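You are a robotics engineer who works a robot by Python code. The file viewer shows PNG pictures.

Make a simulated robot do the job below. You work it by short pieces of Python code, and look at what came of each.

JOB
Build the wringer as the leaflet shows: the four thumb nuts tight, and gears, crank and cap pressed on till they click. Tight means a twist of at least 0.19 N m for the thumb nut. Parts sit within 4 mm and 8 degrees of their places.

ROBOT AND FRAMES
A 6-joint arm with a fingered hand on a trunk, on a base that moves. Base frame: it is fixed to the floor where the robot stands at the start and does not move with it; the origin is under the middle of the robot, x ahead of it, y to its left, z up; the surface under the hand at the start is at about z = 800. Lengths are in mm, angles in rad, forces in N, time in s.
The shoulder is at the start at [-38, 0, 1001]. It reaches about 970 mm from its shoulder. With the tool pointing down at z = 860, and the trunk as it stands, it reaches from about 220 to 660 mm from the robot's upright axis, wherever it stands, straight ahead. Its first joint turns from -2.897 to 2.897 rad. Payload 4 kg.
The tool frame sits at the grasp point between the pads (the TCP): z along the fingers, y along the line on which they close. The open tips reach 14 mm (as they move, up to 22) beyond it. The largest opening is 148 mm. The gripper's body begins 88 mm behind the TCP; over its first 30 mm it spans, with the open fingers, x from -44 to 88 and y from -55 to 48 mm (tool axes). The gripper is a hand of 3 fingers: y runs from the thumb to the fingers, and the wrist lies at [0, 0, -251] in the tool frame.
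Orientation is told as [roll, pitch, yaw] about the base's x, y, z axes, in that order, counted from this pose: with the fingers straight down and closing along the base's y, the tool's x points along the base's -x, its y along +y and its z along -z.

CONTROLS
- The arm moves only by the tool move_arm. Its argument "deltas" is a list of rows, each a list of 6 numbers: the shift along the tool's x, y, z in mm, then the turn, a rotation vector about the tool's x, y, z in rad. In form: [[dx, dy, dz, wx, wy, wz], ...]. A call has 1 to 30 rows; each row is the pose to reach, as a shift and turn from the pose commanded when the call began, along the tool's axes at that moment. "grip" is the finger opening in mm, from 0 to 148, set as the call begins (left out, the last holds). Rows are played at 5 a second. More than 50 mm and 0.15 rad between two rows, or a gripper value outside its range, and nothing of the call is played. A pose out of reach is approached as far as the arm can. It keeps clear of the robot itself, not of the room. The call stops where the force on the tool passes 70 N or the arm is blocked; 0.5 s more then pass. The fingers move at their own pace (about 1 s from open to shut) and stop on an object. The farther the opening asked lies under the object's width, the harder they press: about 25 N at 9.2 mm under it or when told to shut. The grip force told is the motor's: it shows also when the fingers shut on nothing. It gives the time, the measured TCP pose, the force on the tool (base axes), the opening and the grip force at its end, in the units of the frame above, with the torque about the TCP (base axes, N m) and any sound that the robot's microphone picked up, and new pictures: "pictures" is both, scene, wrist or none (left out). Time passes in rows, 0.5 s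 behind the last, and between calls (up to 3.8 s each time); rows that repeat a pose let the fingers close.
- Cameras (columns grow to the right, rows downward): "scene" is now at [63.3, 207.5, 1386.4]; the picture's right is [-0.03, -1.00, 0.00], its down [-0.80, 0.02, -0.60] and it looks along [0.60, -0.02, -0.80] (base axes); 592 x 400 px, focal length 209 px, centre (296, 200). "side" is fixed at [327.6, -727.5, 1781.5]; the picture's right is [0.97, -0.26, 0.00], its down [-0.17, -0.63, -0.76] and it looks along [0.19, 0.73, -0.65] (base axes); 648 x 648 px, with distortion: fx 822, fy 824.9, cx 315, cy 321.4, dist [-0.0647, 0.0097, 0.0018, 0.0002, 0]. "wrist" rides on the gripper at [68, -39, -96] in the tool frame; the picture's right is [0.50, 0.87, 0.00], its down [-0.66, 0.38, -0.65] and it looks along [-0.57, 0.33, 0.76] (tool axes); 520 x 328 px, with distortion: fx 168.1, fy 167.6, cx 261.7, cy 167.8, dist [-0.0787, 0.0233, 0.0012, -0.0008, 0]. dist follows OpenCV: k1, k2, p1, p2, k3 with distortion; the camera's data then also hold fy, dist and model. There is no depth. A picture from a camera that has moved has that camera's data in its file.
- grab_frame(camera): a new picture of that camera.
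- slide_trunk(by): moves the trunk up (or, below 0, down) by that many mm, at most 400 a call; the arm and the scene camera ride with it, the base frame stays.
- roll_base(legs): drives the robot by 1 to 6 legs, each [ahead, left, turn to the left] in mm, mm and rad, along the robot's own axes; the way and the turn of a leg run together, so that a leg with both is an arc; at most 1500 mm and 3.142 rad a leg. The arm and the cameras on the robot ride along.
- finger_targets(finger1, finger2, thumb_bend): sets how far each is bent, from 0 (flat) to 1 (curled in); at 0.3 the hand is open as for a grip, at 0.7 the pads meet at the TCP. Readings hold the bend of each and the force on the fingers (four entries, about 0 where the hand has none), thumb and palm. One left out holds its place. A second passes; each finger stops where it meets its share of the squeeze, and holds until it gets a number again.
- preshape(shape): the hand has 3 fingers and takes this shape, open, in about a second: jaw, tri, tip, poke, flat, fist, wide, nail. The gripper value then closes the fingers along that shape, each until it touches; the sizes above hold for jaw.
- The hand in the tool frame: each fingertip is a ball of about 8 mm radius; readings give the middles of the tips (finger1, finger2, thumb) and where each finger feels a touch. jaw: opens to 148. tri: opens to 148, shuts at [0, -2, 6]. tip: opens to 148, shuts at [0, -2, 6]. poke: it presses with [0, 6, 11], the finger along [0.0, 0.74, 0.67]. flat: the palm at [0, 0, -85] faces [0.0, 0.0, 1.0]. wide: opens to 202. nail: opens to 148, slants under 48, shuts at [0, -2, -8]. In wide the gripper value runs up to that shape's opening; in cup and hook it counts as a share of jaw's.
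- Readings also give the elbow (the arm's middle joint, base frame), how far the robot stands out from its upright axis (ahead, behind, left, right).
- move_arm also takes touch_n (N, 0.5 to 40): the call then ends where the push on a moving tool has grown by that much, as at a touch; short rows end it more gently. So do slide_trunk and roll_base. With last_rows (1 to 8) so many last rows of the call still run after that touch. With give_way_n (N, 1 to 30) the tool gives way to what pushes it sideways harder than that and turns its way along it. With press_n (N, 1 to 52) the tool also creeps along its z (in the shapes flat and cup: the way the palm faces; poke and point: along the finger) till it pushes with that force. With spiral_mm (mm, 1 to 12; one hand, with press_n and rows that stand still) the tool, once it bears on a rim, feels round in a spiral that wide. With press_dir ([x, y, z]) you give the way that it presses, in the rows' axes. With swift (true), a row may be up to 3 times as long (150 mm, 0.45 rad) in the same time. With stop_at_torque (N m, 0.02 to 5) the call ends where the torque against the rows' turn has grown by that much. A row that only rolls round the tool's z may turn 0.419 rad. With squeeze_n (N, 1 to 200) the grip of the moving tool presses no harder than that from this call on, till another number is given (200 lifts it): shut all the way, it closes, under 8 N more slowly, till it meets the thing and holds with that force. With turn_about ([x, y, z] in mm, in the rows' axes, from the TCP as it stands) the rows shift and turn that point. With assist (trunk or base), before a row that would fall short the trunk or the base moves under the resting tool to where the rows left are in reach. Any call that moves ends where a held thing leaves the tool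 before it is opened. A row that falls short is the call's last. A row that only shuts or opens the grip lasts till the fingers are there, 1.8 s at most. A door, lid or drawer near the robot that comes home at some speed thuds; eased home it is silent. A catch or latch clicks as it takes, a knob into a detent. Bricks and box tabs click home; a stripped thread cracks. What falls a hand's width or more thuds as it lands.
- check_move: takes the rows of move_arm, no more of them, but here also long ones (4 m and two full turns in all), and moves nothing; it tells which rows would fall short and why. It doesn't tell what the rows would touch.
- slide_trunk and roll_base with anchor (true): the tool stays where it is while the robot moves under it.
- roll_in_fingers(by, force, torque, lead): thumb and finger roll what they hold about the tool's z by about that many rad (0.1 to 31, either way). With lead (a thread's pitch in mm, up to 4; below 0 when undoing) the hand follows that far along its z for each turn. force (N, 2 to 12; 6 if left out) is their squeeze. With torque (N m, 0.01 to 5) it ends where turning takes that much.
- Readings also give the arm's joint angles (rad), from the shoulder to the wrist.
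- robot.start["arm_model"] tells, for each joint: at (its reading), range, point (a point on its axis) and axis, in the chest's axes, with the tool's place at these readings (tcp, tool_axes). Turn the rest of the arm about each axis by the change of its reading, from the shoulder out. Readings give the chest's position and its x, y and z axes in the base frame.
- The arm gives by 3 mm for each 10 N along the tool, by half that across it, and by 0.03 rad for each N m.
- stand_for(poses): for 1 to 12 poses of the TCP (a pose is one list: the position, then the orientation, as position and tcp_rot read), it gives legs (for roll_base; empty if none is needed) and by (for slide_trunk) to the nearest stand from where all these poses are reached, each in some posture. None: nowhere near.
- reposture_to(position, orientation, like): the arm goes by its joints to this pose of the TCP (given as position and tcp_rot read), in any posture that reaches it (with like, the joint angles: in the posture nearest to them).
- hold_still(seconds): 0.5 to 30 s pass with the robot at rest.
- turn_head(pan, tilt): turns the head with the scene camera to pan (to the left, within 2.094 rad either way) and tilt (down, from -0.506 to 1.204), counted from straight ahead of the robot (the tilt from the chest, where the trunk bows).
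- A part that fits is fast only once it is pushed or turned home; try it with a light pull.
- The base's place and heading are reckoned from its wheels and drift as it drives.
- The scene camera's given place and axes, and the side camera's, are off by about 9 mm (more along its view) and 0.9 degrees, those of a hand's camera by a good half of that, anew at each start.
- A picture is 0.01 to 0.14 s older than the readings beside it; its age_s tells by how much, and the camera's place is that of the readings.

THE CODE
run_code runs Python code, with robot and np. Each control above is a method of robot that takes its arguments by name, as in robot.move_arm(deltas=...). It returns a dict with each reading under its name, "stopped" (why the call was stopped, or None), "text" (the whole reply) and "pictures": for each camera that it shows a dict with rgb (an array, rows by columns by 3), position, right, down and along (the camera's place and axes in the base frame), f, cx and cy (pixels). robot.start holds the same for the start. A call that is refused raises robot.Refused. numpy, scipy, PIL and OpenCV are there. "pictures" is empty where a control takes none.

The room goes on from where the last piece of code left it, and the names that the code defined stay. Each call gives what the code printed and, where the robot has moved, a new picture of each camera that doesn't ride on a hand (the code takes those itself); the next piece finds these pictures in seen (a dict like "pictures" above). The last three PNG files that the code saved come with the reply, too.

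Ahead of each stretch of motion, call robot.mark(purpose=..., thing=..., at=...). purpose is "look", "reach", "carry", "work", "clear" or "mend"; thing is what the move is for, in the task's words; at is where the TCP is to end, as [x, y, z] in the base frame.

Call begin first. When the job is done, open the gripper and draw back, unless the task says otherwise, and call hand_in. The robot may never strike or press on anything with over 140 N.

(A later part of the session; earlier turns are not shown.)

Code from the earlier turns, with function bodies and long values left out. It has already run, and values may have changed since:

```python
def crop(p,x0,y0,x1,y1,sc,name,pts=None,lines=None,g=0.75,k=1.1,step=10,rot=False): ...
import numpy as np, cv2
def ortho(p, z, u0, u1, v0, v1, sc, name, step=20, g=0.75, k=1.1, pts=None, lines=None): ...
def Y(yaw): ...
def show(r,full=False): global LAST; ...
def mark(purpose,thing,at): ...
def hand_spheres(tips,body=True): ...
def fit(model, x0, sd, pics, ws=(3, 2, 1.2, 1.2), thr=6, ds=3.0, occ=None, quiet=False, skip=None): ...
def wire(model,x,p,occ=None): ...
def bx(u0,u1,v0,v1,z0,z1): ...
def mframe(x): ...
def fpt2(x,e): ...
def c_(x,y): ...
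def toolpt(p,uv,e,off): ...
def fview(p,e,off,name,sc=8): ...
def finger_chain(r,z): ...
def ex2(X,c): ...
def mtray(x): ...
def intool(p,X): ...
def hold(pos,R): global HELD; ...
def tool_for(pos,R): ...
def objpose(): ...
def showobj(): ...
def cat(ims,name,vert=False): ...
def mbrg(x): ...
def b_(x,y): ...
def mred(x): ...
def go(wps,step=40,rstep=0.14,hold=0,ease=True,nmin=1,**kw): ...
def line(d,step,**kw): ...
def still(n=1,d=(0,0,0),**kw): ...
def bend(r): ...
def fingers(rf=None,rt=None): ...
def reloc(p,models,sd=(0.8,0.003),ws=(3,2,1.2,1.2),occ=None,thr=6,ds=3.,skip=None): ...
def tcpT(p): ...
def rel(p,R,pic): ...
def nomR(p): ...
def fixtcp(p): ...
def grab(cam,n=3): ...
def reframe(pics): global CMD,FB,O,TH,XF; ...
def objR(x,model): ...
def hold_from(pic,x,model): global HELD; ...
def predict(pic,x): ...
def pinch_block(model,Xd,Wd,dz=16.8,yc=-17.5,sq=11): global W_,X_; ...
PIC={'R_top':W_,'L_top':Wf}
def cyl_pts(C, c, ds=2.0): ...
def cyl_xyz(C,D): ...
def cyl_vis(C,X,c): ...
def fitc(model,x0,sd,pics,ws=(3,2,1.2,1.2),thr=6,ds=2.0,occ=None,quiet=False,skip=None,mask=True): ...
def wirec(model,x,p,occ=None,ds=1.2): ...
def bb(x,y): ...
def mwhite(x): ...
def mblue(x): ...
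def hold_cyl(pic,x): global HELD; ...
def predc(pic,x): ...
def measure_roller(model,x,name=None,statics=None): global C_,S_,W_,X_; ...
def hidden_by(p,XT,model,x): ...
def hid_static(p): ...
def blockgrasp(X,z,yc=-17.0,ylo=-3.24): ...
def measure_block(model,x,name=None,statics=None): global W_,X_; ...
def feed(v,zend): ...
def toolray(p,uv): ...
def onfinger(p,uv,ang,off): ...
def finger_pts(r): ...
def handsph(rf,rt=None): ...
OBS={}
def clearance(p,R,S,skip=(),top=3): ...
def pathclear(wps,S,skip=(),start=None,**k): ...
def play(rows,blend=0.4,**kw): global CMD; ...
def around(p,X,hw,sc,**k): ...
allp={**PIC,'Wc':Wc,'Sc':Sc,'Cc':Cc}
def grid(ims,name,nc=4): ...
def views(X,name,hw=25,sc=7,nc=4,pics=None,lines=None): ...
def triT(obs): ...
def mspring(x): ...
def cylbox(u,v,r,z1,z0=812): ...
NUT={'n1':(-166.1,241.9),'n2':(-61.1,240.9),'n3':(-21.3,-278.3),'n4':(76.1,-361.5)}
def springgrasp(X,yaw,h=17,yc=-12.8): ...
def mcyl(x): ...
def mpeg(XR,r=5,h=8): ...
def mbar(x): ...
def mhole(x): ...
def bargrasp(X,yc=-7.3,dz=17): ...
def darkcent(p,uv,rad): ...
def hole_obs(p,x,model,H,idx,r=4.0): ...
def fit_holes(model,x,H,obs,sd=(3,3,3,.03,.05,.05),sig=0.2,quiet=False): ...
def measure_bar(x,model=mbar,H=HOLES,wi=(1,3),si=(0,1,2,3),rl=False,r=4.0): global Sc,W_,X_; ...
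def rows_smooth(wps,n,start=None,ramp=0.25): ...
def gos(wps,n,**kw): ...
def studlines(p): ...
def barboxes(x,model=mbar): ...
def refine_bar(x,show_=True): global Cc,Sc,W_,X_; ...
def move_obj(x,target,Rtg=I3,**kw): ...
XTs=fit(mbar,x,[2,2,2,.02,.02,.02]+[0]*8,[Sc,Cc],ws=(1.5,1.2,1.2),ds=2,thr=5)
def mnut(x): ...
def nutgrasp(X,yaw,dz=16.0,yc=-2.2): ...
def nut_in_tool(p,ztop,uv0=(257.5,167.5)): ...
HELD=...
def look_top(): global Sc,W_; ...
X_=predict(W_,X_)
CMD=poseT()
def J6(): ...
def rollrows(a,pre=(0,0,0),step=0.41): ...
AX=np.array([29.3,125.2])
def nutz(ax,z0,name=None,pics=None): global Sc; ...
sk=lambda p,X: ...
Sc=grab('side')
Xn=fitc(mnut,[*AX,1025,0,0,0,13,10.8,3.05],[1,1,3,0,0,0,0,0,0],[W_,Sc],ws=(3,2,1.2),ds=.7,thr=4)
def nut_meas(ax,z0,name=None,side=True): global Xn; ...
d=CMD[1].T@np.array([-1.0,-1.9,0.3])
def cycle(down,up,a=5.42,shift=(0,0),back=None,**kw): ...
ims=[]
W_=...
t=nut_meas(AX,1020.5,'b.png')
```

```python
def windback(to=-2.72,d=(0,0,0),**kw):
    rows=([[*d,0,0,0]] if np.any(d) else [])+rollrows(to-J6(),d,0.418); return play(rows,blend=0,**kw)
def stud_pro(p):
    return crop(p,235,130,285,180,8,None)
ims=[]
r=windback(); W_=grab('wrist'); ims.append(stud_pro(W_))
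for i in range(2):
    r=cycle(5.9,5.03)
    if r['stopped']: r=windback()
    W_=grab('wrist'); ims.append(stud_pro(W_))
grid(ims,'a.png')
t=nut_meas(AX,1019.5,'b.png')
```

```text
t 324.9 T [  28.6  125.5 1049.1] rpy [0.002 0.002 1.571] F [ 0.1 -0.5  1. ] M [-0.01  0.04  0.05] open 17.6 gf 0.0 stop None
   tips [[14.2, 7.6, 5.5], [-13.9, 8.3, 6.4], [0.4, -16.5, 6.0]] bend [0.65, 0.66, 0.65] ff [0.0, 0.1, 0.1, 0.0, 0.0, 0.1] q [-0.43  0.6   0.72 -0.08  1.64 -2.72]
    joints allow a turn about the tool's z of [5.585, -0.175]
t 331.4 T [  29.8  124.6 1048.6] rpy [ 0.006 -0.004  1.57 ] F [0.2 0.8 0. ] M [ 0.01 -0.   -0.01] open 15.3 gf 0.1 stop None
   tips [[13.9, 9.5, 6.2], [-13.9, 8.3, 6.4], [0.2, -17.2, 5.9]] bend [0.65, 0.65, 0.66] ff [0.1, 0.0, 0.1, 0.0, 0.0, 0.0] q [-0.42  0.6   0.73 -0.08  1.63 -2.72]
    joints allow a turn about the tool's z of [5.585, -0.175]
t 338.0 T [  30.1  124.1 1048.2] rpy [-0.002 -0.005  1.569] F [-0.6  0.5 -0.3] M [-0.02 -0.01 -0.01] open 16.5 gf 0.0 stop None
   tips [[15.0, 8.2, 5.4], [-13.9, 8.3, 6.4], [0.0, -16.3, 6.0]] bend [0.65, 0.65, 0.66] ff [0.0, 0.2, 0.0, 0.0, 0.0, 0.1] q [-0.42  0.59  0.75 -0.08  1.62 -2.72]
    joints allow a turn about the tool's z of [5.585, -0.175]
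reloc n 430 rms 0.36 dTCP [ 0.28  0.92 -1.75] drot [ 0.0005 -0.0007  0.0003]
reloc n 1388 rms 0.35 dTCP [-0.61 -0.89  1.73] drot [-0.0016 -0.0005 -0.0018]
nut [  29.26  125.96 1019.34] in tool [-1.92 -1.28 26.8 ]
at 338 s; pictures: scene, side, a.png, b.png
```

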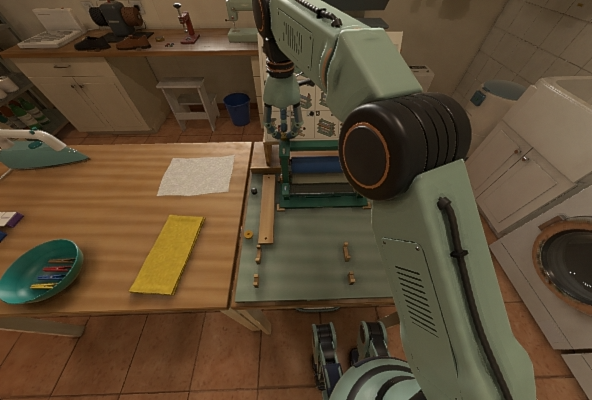

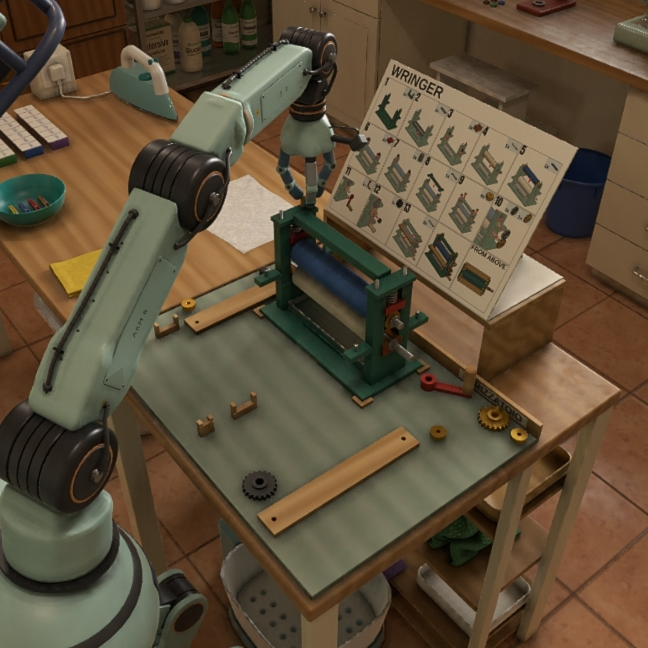

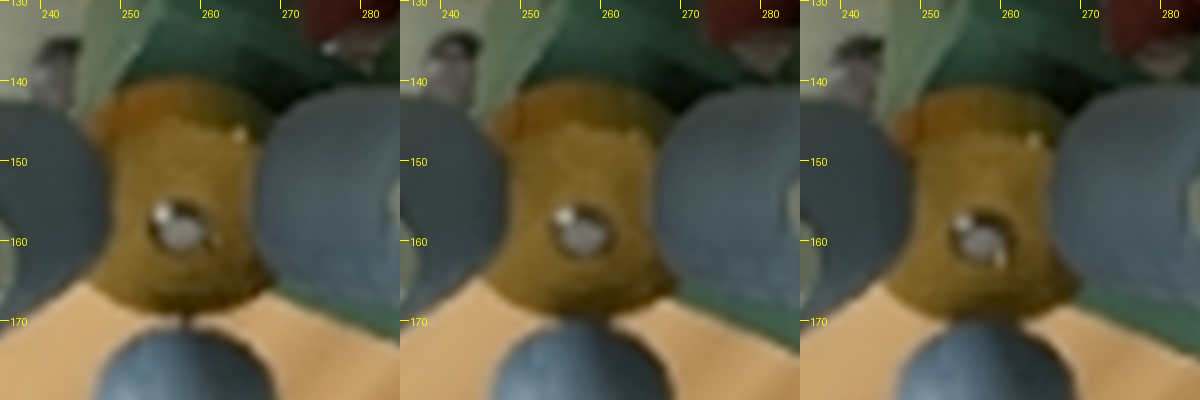

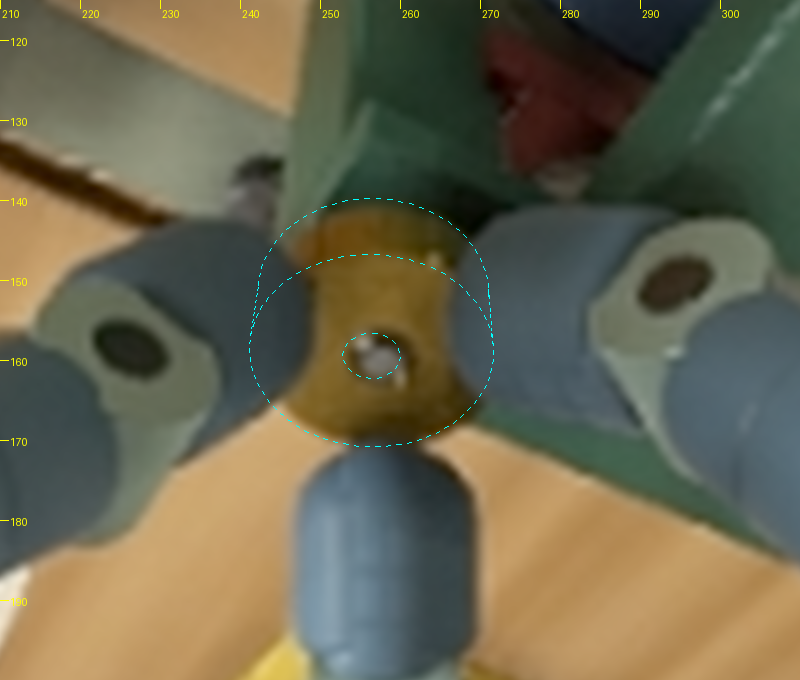

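```python
r=go([rel([*AX,1046.0],Y(0.80),W_)],rstep=0.14,ease=False,grip=35)
look_top()
Xn=fitc(mnut,[*AX,1020.5,0,0,0,13,10.8,3.05],[1,1,2,0,0,0,0,1,0],[W_,Sc],ws=(2,1.5,1.2),ds=.7,thr=4); t=intool(W_,Xn[:3]); print(t)
crop(W_,190,105,330,215,8,'a.png',lines=wirec(mnut,Xn,W_)+wire(mbar,XTs,W_))
crop(Sc,260,180,330,230,14,'b.png',lines=wirec(mnut,Xn,Sc)+wire(mbar,XTs,Sc))
Cc=grab('scene'); crop(Cc,268,120,310,160,20,'c.png')
```

```text
t 339.6 T [  31.3  127.  1047.5] rpy [0.001 0.005 0.793] F [0.6 0.2 0.6] M [0.01 0.01 0.01] open 34.1 gf 0.1 stop None
   tips [[21.7, 12.9, 5.7], [-22.0, 12.9, 6.1], [0.2, -24.9, 5.5]] bend [0.61, 0.61, 0.61] ff [0.0, 0.0, 0.1, 0.0, 0.1, 0.0] q [-0.43  0.61  0.71 -0.08  1.64 -1.94]
    joints allow a turn about the tool's z of [4.887, -1.047]
reloc n 331 rms 0.52 dTCP [ 0.62  0.54 -0.11] drot [-0.0066 -0.0097 -0.0023]
reloc n 1384 rms 0.34 dTCP [-0.39 -0.57  1.26] drot [-0.0016 -0.0004 -0.0014]
fit [  27.957  124.92  1021.334    0.       0.       0.      13.      12.398    3.05 ] 
  sd [0.124 0.242 0.489 0.    0.    0.    0.    0.42  0.   ] n [152, 150] rms 0.22
[ 1.51541273 -0.77359172 26.00919005]
at 340 s; pictures: scene, side, a.png, b.png, c.png
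```

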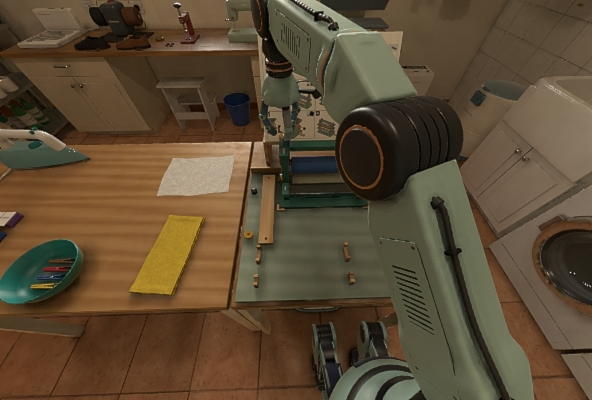

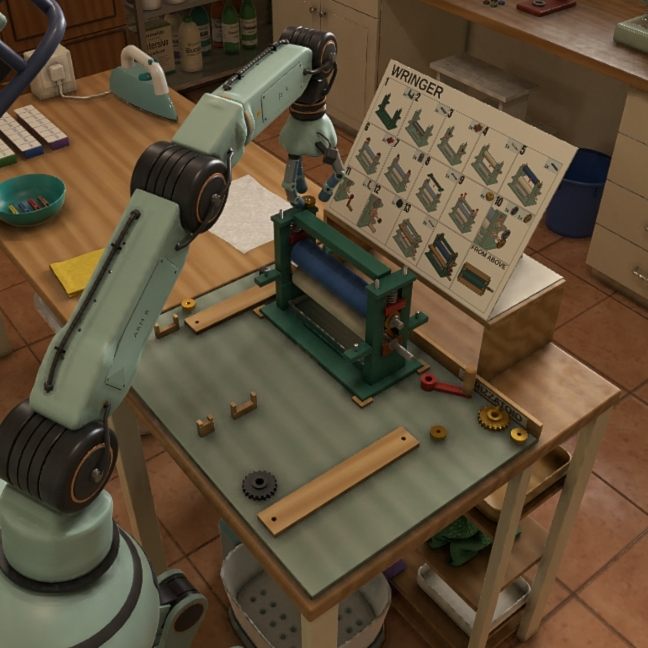

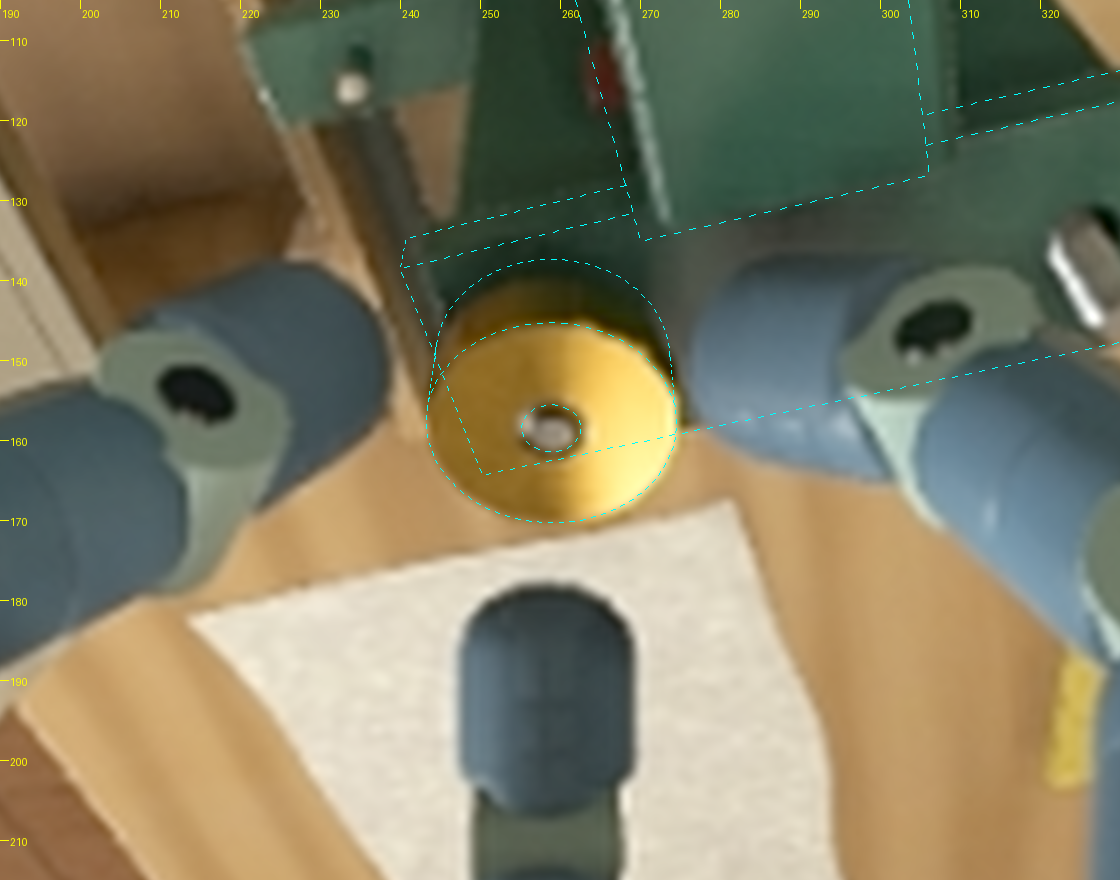

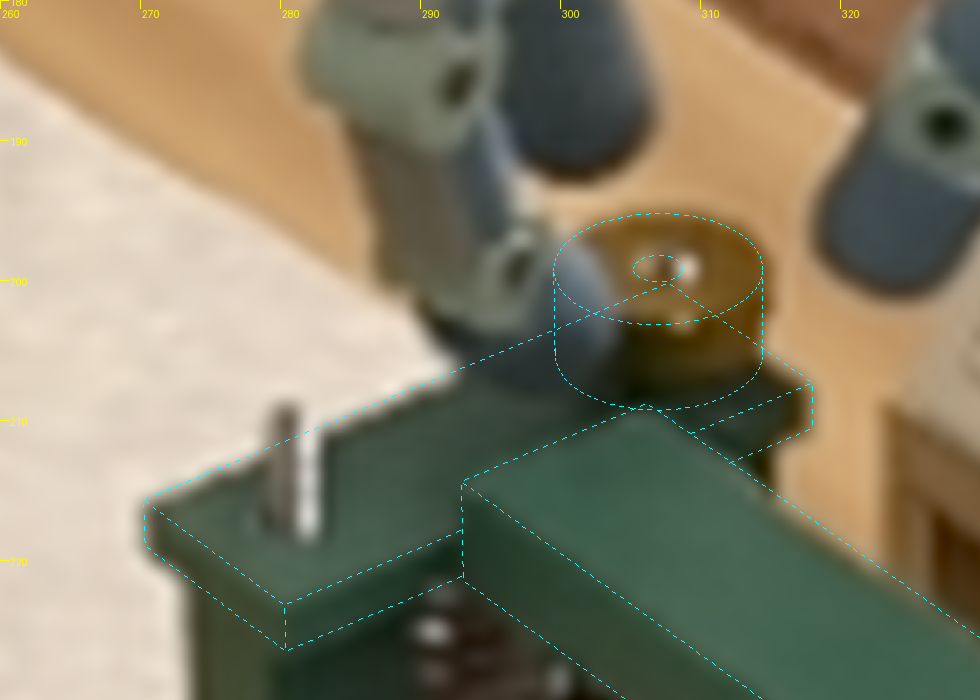

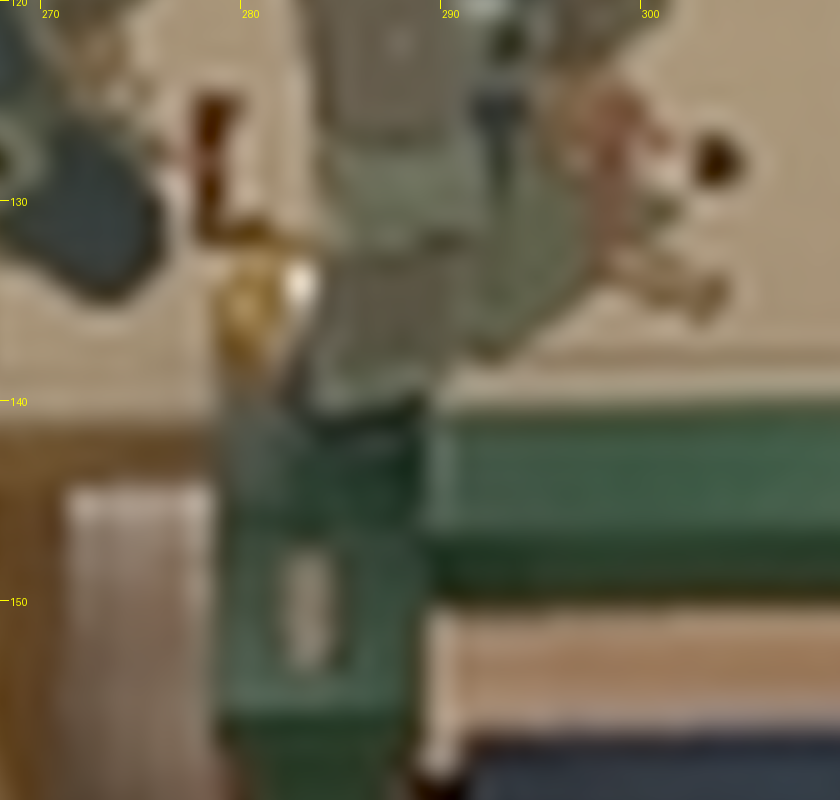

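```python
mark('work','thumb nut',[*AX,1035])
o,d=toolray(W_,(258.6,158.3)); Xt=o+d*(14.0-o[2])/d[2]; print(Xt)
r=play([[0.4,0,4,0,0,0],[0.6,0,7,0,0,0],[0.6,0,9.5,0,0,0],[0.6,0,11.5,0,0,0]],touch_n=3,blend=0)
r=play([[0,0,0,0,0,0]],grip=8,squeeze_n=18,blend=0)
W_=grab('wrist'); crop(W_,190,105,330,215,8,'a.png')
```

```text
[ 1.42794497 -1.13008438 14.        ]
t 340.7 T [  29.4  125.8 1034.6] rpy [0.003 0.002 0.796] F [-0.8  0.2  0. ] M [0.   0.03 0.03] open 34.1 gf 0.1 stop None
   tips [[21.7, 12.9, 5.7], [-22.0, 12.9, 6.1], [0.2, -24.9, 5.5]] bend [0.61, 0.61, 0.61] ff [0.5, 0.1, 0.0, 0.0, 0.1, 0.1] q [-0.42  0.6   0.78 -0.08  1.6  -1.94]
    touch [[21.3, 12.8, 15.3], None, None]
    joints allow a turn about the tool's z of [4.887, -1.047]
t 342.1 T [  29.7  125.7 1034.2] rpy [0.003 0.004 0.796] F [-0.2 -1.1  0.5] M [ 0.01 -0.01 -0.02] open 22.2 gf 17.9 stop None
   tips [[15.5, 8.3, 4.9], [-14.6, 8.9, 4.8], [0.0, -16.9, 5.4]] bend [0.65, 0.65, 0.64] ff [15.1, 14.1, 0.1, 0.0, 14.9, 0.1] q [-0.42  0.6   0.78 -0.08  1.6  -1.94]
    mean force [0.15, -0.19, 0.48]
    touch [[12.5, 6.5, 4.8], [-10.6, 5.5, 5.2], [0.5, -11.9, 5.0]]
    joints allow a turn about the tool's z of [4.887, -1.047]
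at 342 s; pictures: scene, side, a.png
```

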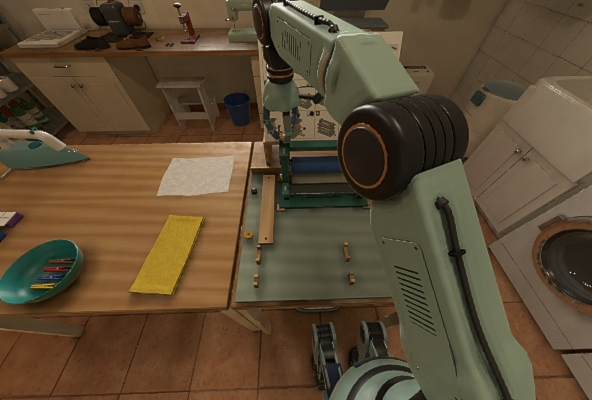

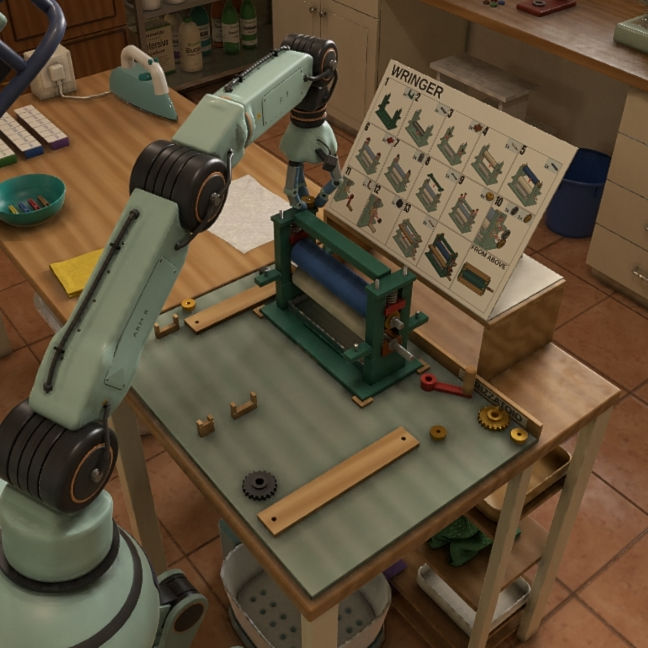

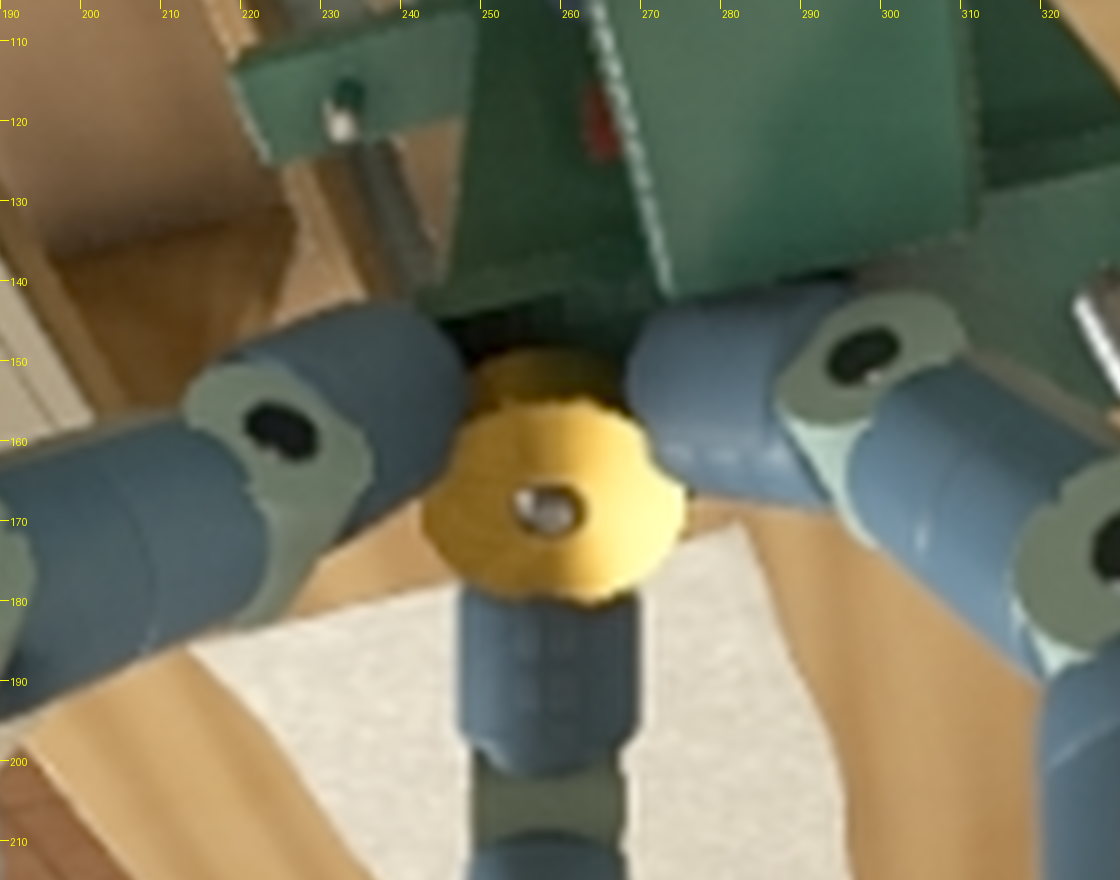

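```python
j0=J6()
r=play([[0,0,0,0,0,0.06*(i+1)] for i in range(18)],stop_at_torque=0.25,blend=0); print('turned',J6()-j0)
W_=grab('wrist'); crop(W_,190,105,330,215,8,'a.png')
```

```text
t 344.1 T [  30.4  126.  1035.8] rpy [-0.004  0.006  0.508] F [ 1.9 -1.1  0.5] M [-0.04 -0.03  0.24] open 22.0 gf 18.3 stop stopped in row 6: the torque grew by the amount asked; the commanded pose is now the measured one
   tips [[18.2, 5.7, 5.0], [-12.8, 11.8, 5.2], [0.0, -16.9, 5.4]] bend [0.65, 0.66, 0.64] ff [18.0, 16.6, 0.1, 0.1, 19.8, 0.0] q [-0.42  0.6   0.77 -0.08  1.6  -1.66]
    touch [[12.8, 5.6, 5.3], [-10.4, 7.3, 5.2], [0.6, -13.0, 5.9]]
    joints allow a turn about the tool's z of [4.538, -1.222]
    stopped in row 6 the torque grew by the amount asked; the commanded pose is now the measured one
turned 0.2889999999999999
at 344 s; pictures: scene, side, a.png
```

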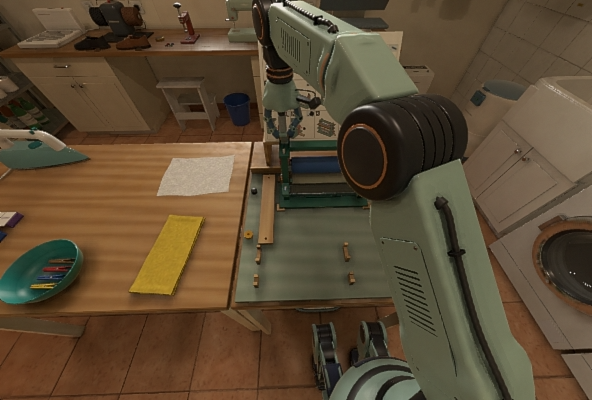

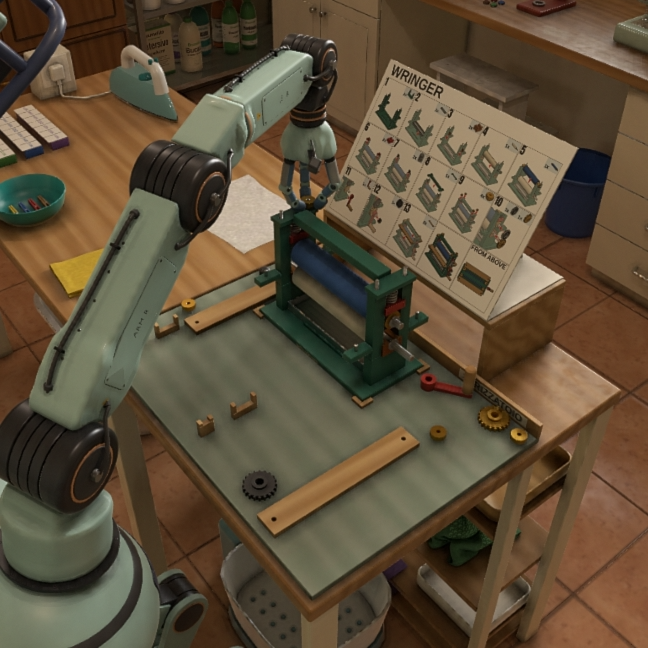

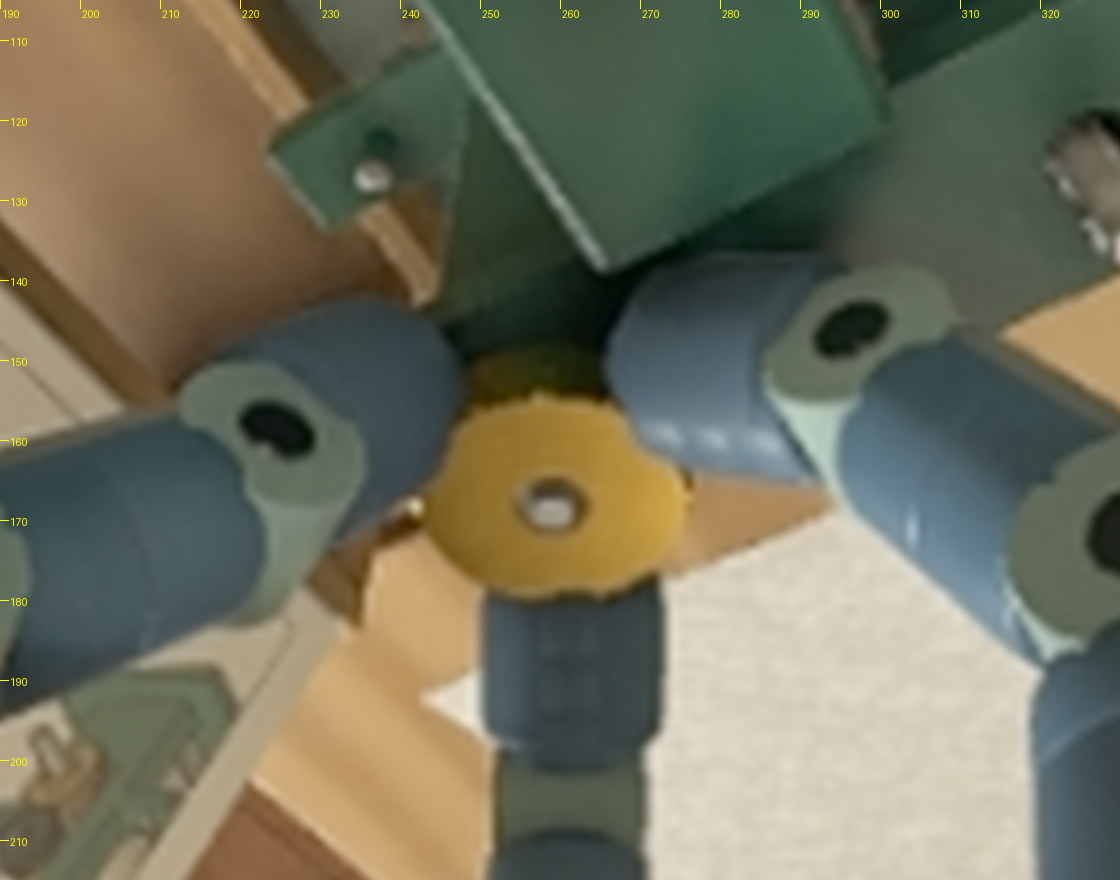

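```python
ms=[]
for i in range(3):
    rr=robot.hold_still(seconds=0.5); ms.append(rr['moment'][2]); 
print(ms,np.mean(ms)); r=show(rr)
```

```text
[0.27, 0.18, 0.14] 0.19666666666666668
t 345.6 T [  31.5  123.4 1034.6] rpy [-0.002  0.006  0.506] F [ 2.7 -4.5  0.4] M [-0.02 -0.03  0.14] open 22.0 gf 17.9 stop None
   tips [[16.6, 7.9, 5.0], [-14.9, 4.8, 4.6], [0.4, -16.2, 4.7]] bend [0.64, 0.66, 0.65] ff [20.0, 15.3, 0.1, 0.0, 14.1, 0.1] q [-0.42  0.6   0.77 -0.08  1.6  -1.66]
    mean force [3.48, -2.97, 0.17]
    touch [[13.1, 7.1, 5.7], [-12.3, 3.9, 5.4], [-0.3, -10.9, 4.9]]
at 346 s; pictures: scene, side
```

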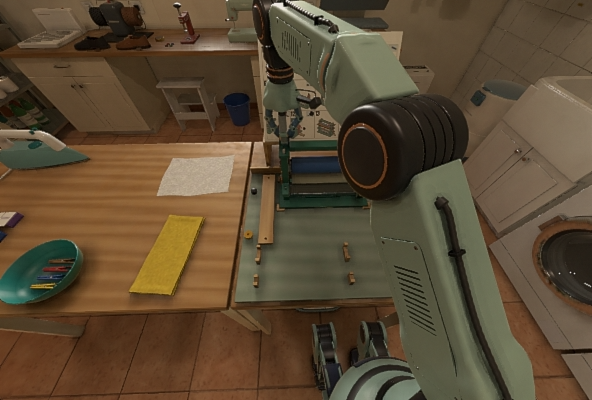

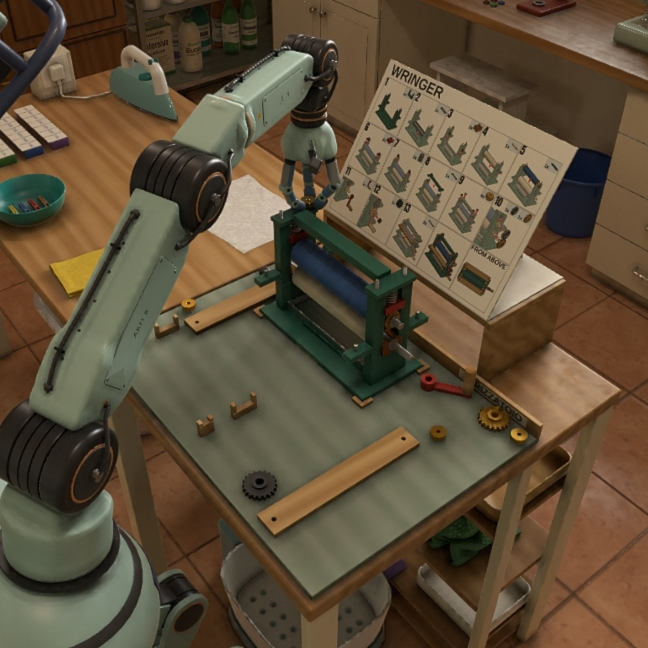

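```python
allp.update(PIC); allp['Sc']=grab('side'); allp['Cc']=grab('scene')
XN1=fitc(mnut,[*NUT['n1'],812,0,0,0,13,10.8,3.05],[3,3,0,0,0,0,0,0,0],[allp['Sc'],allp['Wc'],allp['L_top_red']],ws=(3,2,1.2),ds=1,thr=4)
ortho(allp['Sc'],846,-340,-130,150,290,5,'a.png',step=10)
ortho(allp['Wc'],846,-340,-130,150,290,5,'b.png',step=10)
```

```text
fit [-167.159  242.202  812.       0.       0.       0.      13.      10.8      3.05 ] 
  sd [0.068 0.08  0.    0.    0.    0.    0.    0.    0.   ] n [163, 160, 162] rms 0.28
at 346 s; pictures: a.png, b.png
```

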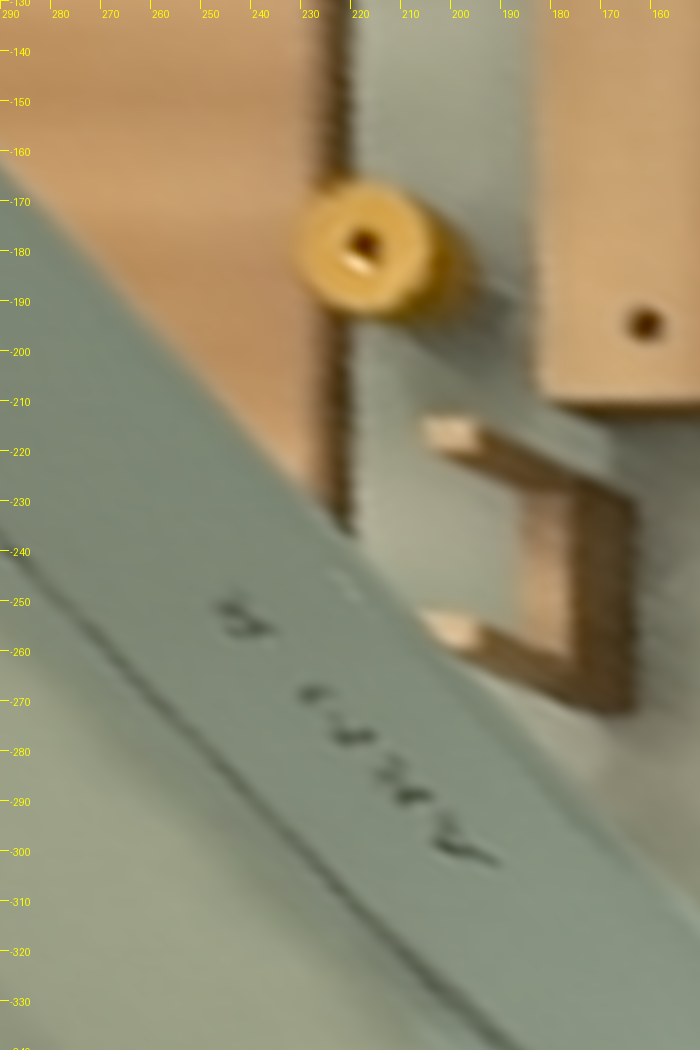

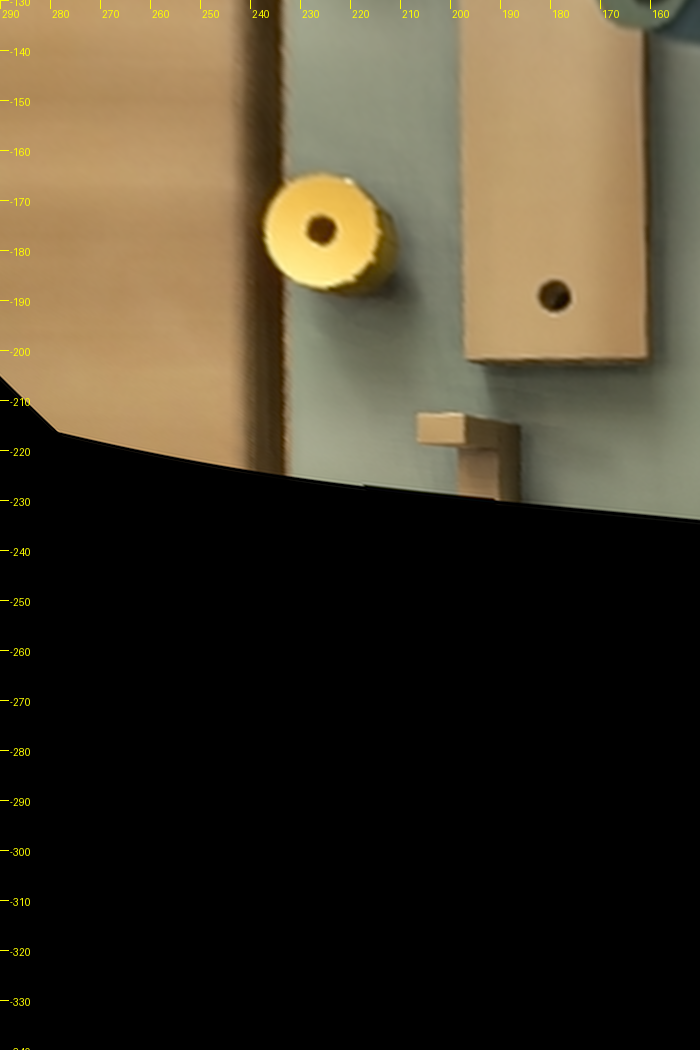

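```python
OBS['cradle3']=np.array(bx(-258,-211,197,209,812,845)); OBS.pop('n2'); OBS['nutFL']=cylbox(29.3,125.2,14,1034,1019)
pg,Rg=nutgrasp(XN1,1.0,15.7,yc=-0.5); print(clearance(pg,Rg,handsph(28.5),skip=('n1',),top=4))
mark('clear','thumb nut',CMD[0]+[0,0,45])
r=play([[0,0,0,0,0,0]],grip=42,squeeze_n=8,blend=0)
p0,R_0=CMD
wps=[(p0+[0,0,30],R_0),(np.array([-20,175,1072.]),Y(0.65)),(np.array([-130,235,1000.]),Y(0.92)),(pg+[0,0,80],Rg),(pg+[0,0,30],Rg)]
print(pathclear(wps,handsph(28.5),step=36))
mark('reach','thumb nut',pg)
r=go(wps,step=36)
Wd=grab('wrist')
XN=fitc(mnut,XN1,[4,4,0,0,0,0,0,0,0],[Wd],ws=(5,3,2,1.2),ds=1,thr=4); print(intool(Wd,XN[:3]))
crop(Wd,130,70,390,250,5,'a.png',lines=wirec(mnut,XN,Wd))
Sc=grab('side'); crop(Sc,260,180,330,230,14,'b.png')
```

```text
[(1.2, 'mat', [25.0, 14.0, 6.0]), (3.1, 'cradle3', [40.0, 23.0, -21.0]), (5.0, 'boardL', [0.0, -31.0, 3.0]), (57.8, 'cradle4', [49.0, 28.0, -40.0])]
t 348.0 T [  32.6  123.4 1035.3] rpy [-0.001  0.006  0.515] F [-0.1  0.1  1.7] M [0.01 0.06 0.  ] open 43.9 gf 0.0 stop None
   tips [[29.5, 17.3, 5.5], [-25.1, 14.0, 5.1], [0.5, -29.1, 6.0]] bend [0.56, 0.59, 0.59] ff [1.6, 0.0, 0.0, 0.0, 0.1, 0.1] q [-0.42  0.6   0.77 -0.08  1.6  -1.67]
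    mean force [0.99, -0.24, 0.87]
    touch [[28.4, 17.2, 14.9], None, None]
    joints allow a turn about the tool's z of [4.538, -1.222]
(12, [(13.8, 'nutFL', [30.0, 126.0, 1059.0]), (17.5, 'cradle3', [-168.0, 242.0, 858.0]), (21.2, 'nutFL', [19.0, 138.0, 1070.0])], (17.5, 'cradle3', [-168.0, 242.0, 858.0]))
t 350.9 T [-165.7  243.   857.8] rpy [0.006 0.001 0.991] F [-0.6  0.5 -0.6] M [ 0.01 -0.02  0.03] open 40.7 gf 0.1 stop None
   tips [[25.1, 15.5, 6.2], [-25.1, 14.0, 5.1], [0.5, -29.1, 6.0]] bend [0.58, 0.59, 0.59] ff [0.1, 0.0, 0.1, 0.0, 0.0, 0.0] q [-0.77  0.43  1.67 -0.17  0.91 -1.69]
    joints allow a turn about the tool's z of [4.712, -1.222]
fit [-168.193  241.353  812.       0.       0.       0.      13.      10.8      3.05 ] 
  sd [0.077 0.09  0.    0.    0.    0.    0.    0.    0.   ] n [158] rms 0.29
[ 2.07984532 -1.47374998 44.45043032]
at 351 s; pictures: scene, side, a.png, b.png
```

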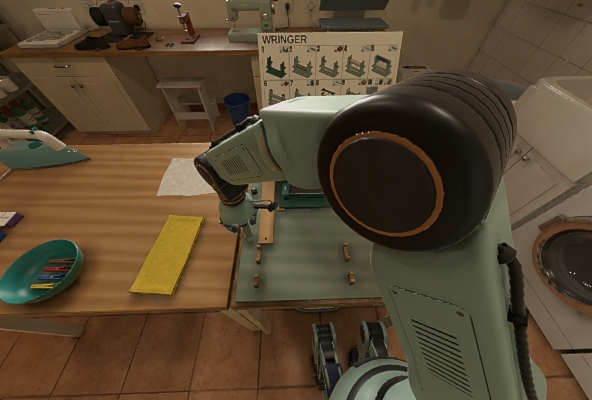

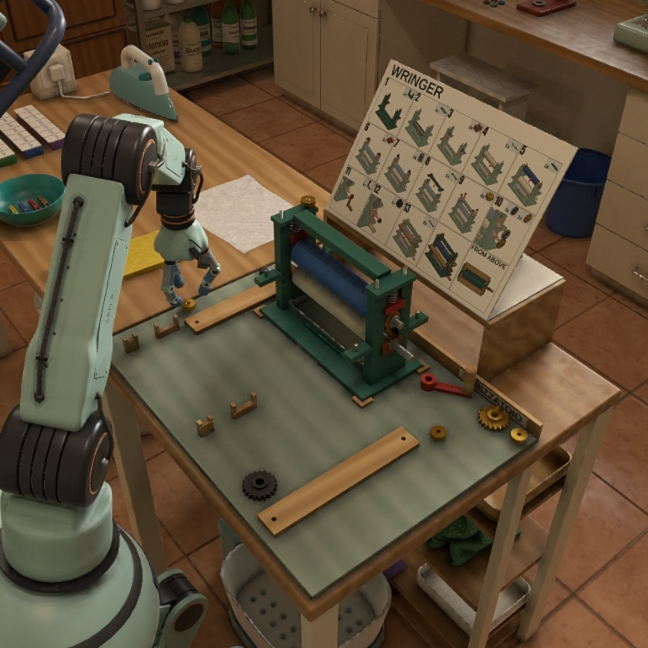

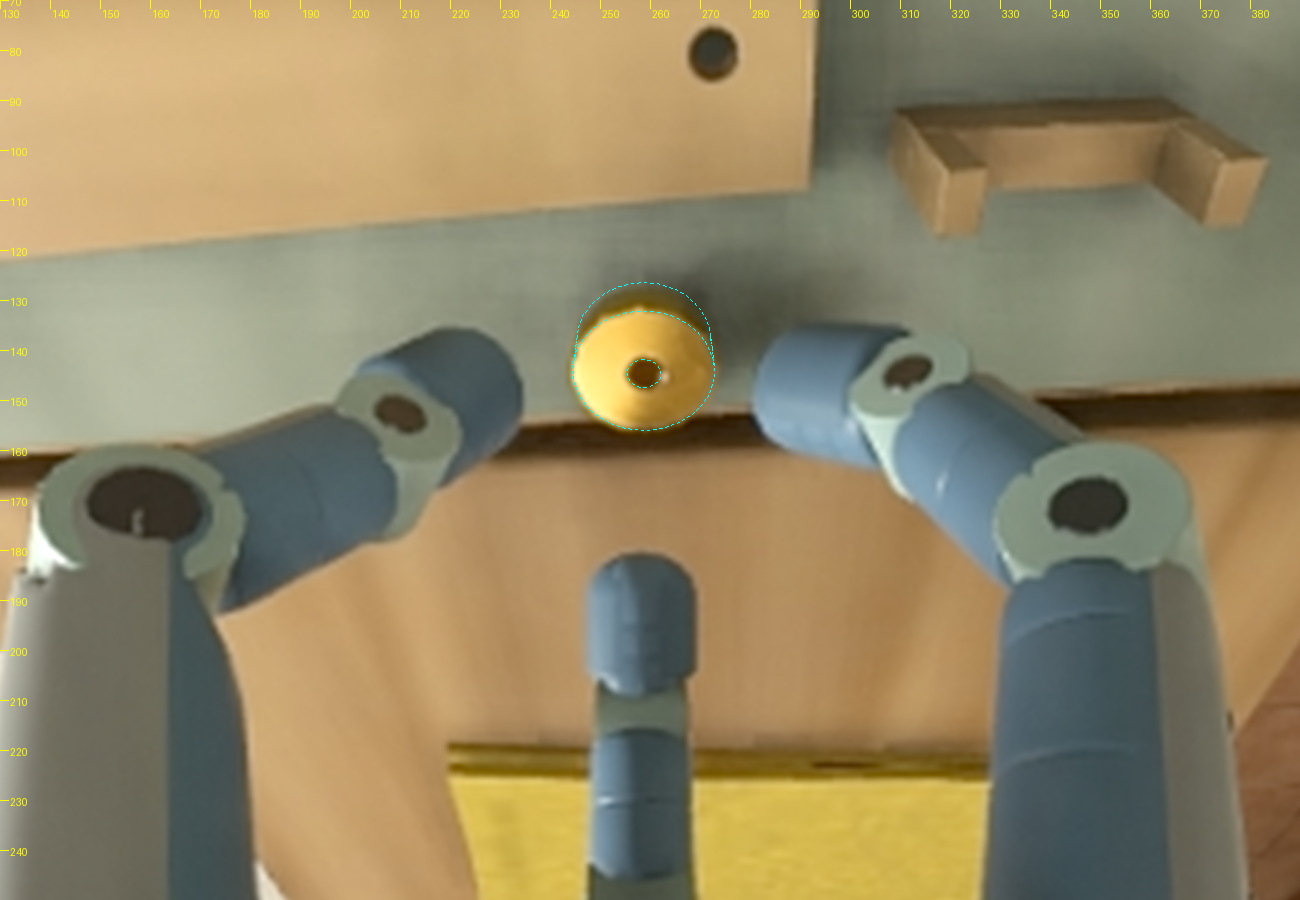

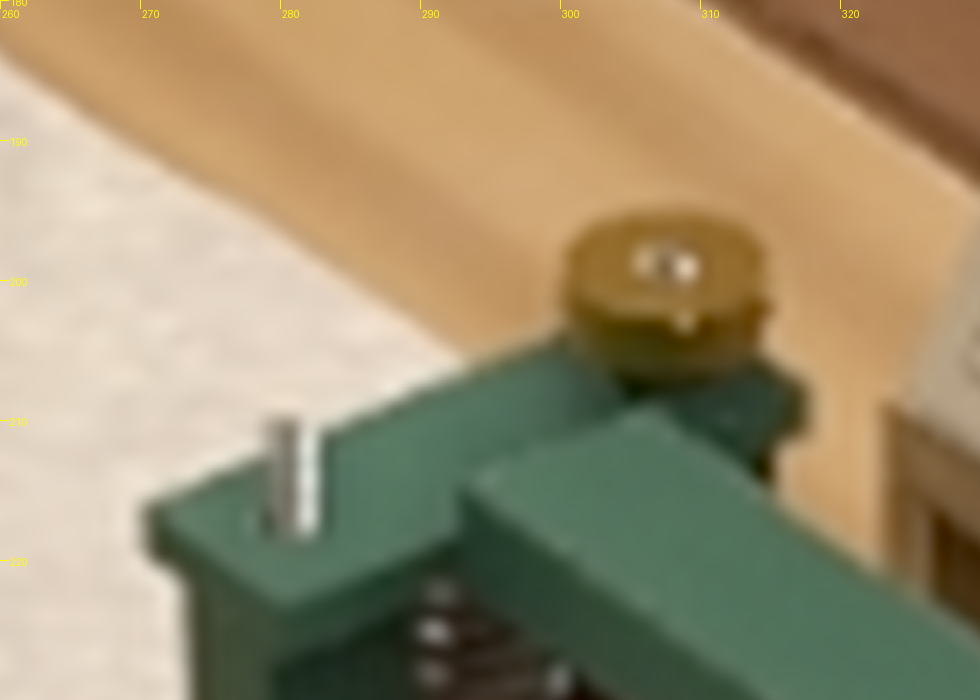

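```python
def pick_nut(XN,Wd,yaw,dz=15.6):
    global W_,X_,HELD
    pg,Rg=nutgrasp(XN,yaw,dz,yc=-0.6)
    r=go([rel(pg+[0,0,13],Rg,Wd),rel(pg,Rg,Wd)],step=4.5,ease=False,touch_n=3)
    W_=grab('wrist')
    X_=fitc(mnut,XN,[3,3,0.01,0,0,0,0,0,0],[W_],ws=(4,3,2,1.2),ds=1,thr=4,quiet=True); t=intool(W_,X_[:3]); print('nut in tool',t)
    if np.hypot(t[0],t[1]+.6)>3.5 or t[2]>17.3: return False
    if max(r['finger forces'])<0.3 and t[2]>15.6: r=still(4,d=(0,0,15.0-t[2]),grip=8,squeeze_n=8)
    else: r=still(1,grip=8,squeeze_n=8)
    W_=grab('wrist'); c,Xt=nut_in_tool(W_,3.0); print(c,Xt)
    crop(W_,180,100,340,240,5,'c.png')
    return r['grip_force']>4 and c[1]>166.3
ok=pick_nut(XN,Wd,1.0); print(ok)
```

```text
t 352.7 T [-166.2  241.1  827.8] rpy [-0.003 -0.002  0.999] F [-0.1 -1.4  0.9] M [-0.01  0.02  0.  ] open 40.7 gf 0.0 stop None
   tips [[25.1, 15.5, 6.2], [-25.1, 14.0, 5.1], [0.5, -29.1, 6.0]] bend [0.58, 0.59, 0.59] ff [0.0, 0.1, 0.0, 0.0, 0.1, 0.0] q [-0.76  0.47  1.7  -0.18  0.83 -1.68]
    joints allow a turn about the tool's z of [4.712, -1.222]
nut in tool [-1.18731126 -0.31286378 16.06556403]
t 353.7 T [-167.1  240.5  828.4] rpy [-0.003 -0.002  0.999] F [ 0.7 -0.5  0.4] M [-0.02  0.01  0.03] open 23.7 gf 5.6 stop None
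   tips [[16.7, 8.7, 5.8], [-15.8, 9.0, 5.0], [-0.2, -18.1, 4.4]] bend [0.64, 0.65, 0.63] ff [5.1, 4.7, 0.1, 0.0, 4.5, 0.0] q [-0.76  0.47  1.7  -0.19  0.83 -1.68]
    mean force [-0.3, -0.42, 0.93]
    touch [[11.3, 6.7, 6.2], [-10.8, 7.3, 5.2], [-0.8, -12.8, 5.6]]
    joints allow a turn about the tool's z of [4.712, -1.222]
[258.42825779 168.90490158] [-0.51137368 -0.06247082  3.        ]
True
at 354 s; pictures: scene, side, c.png
```

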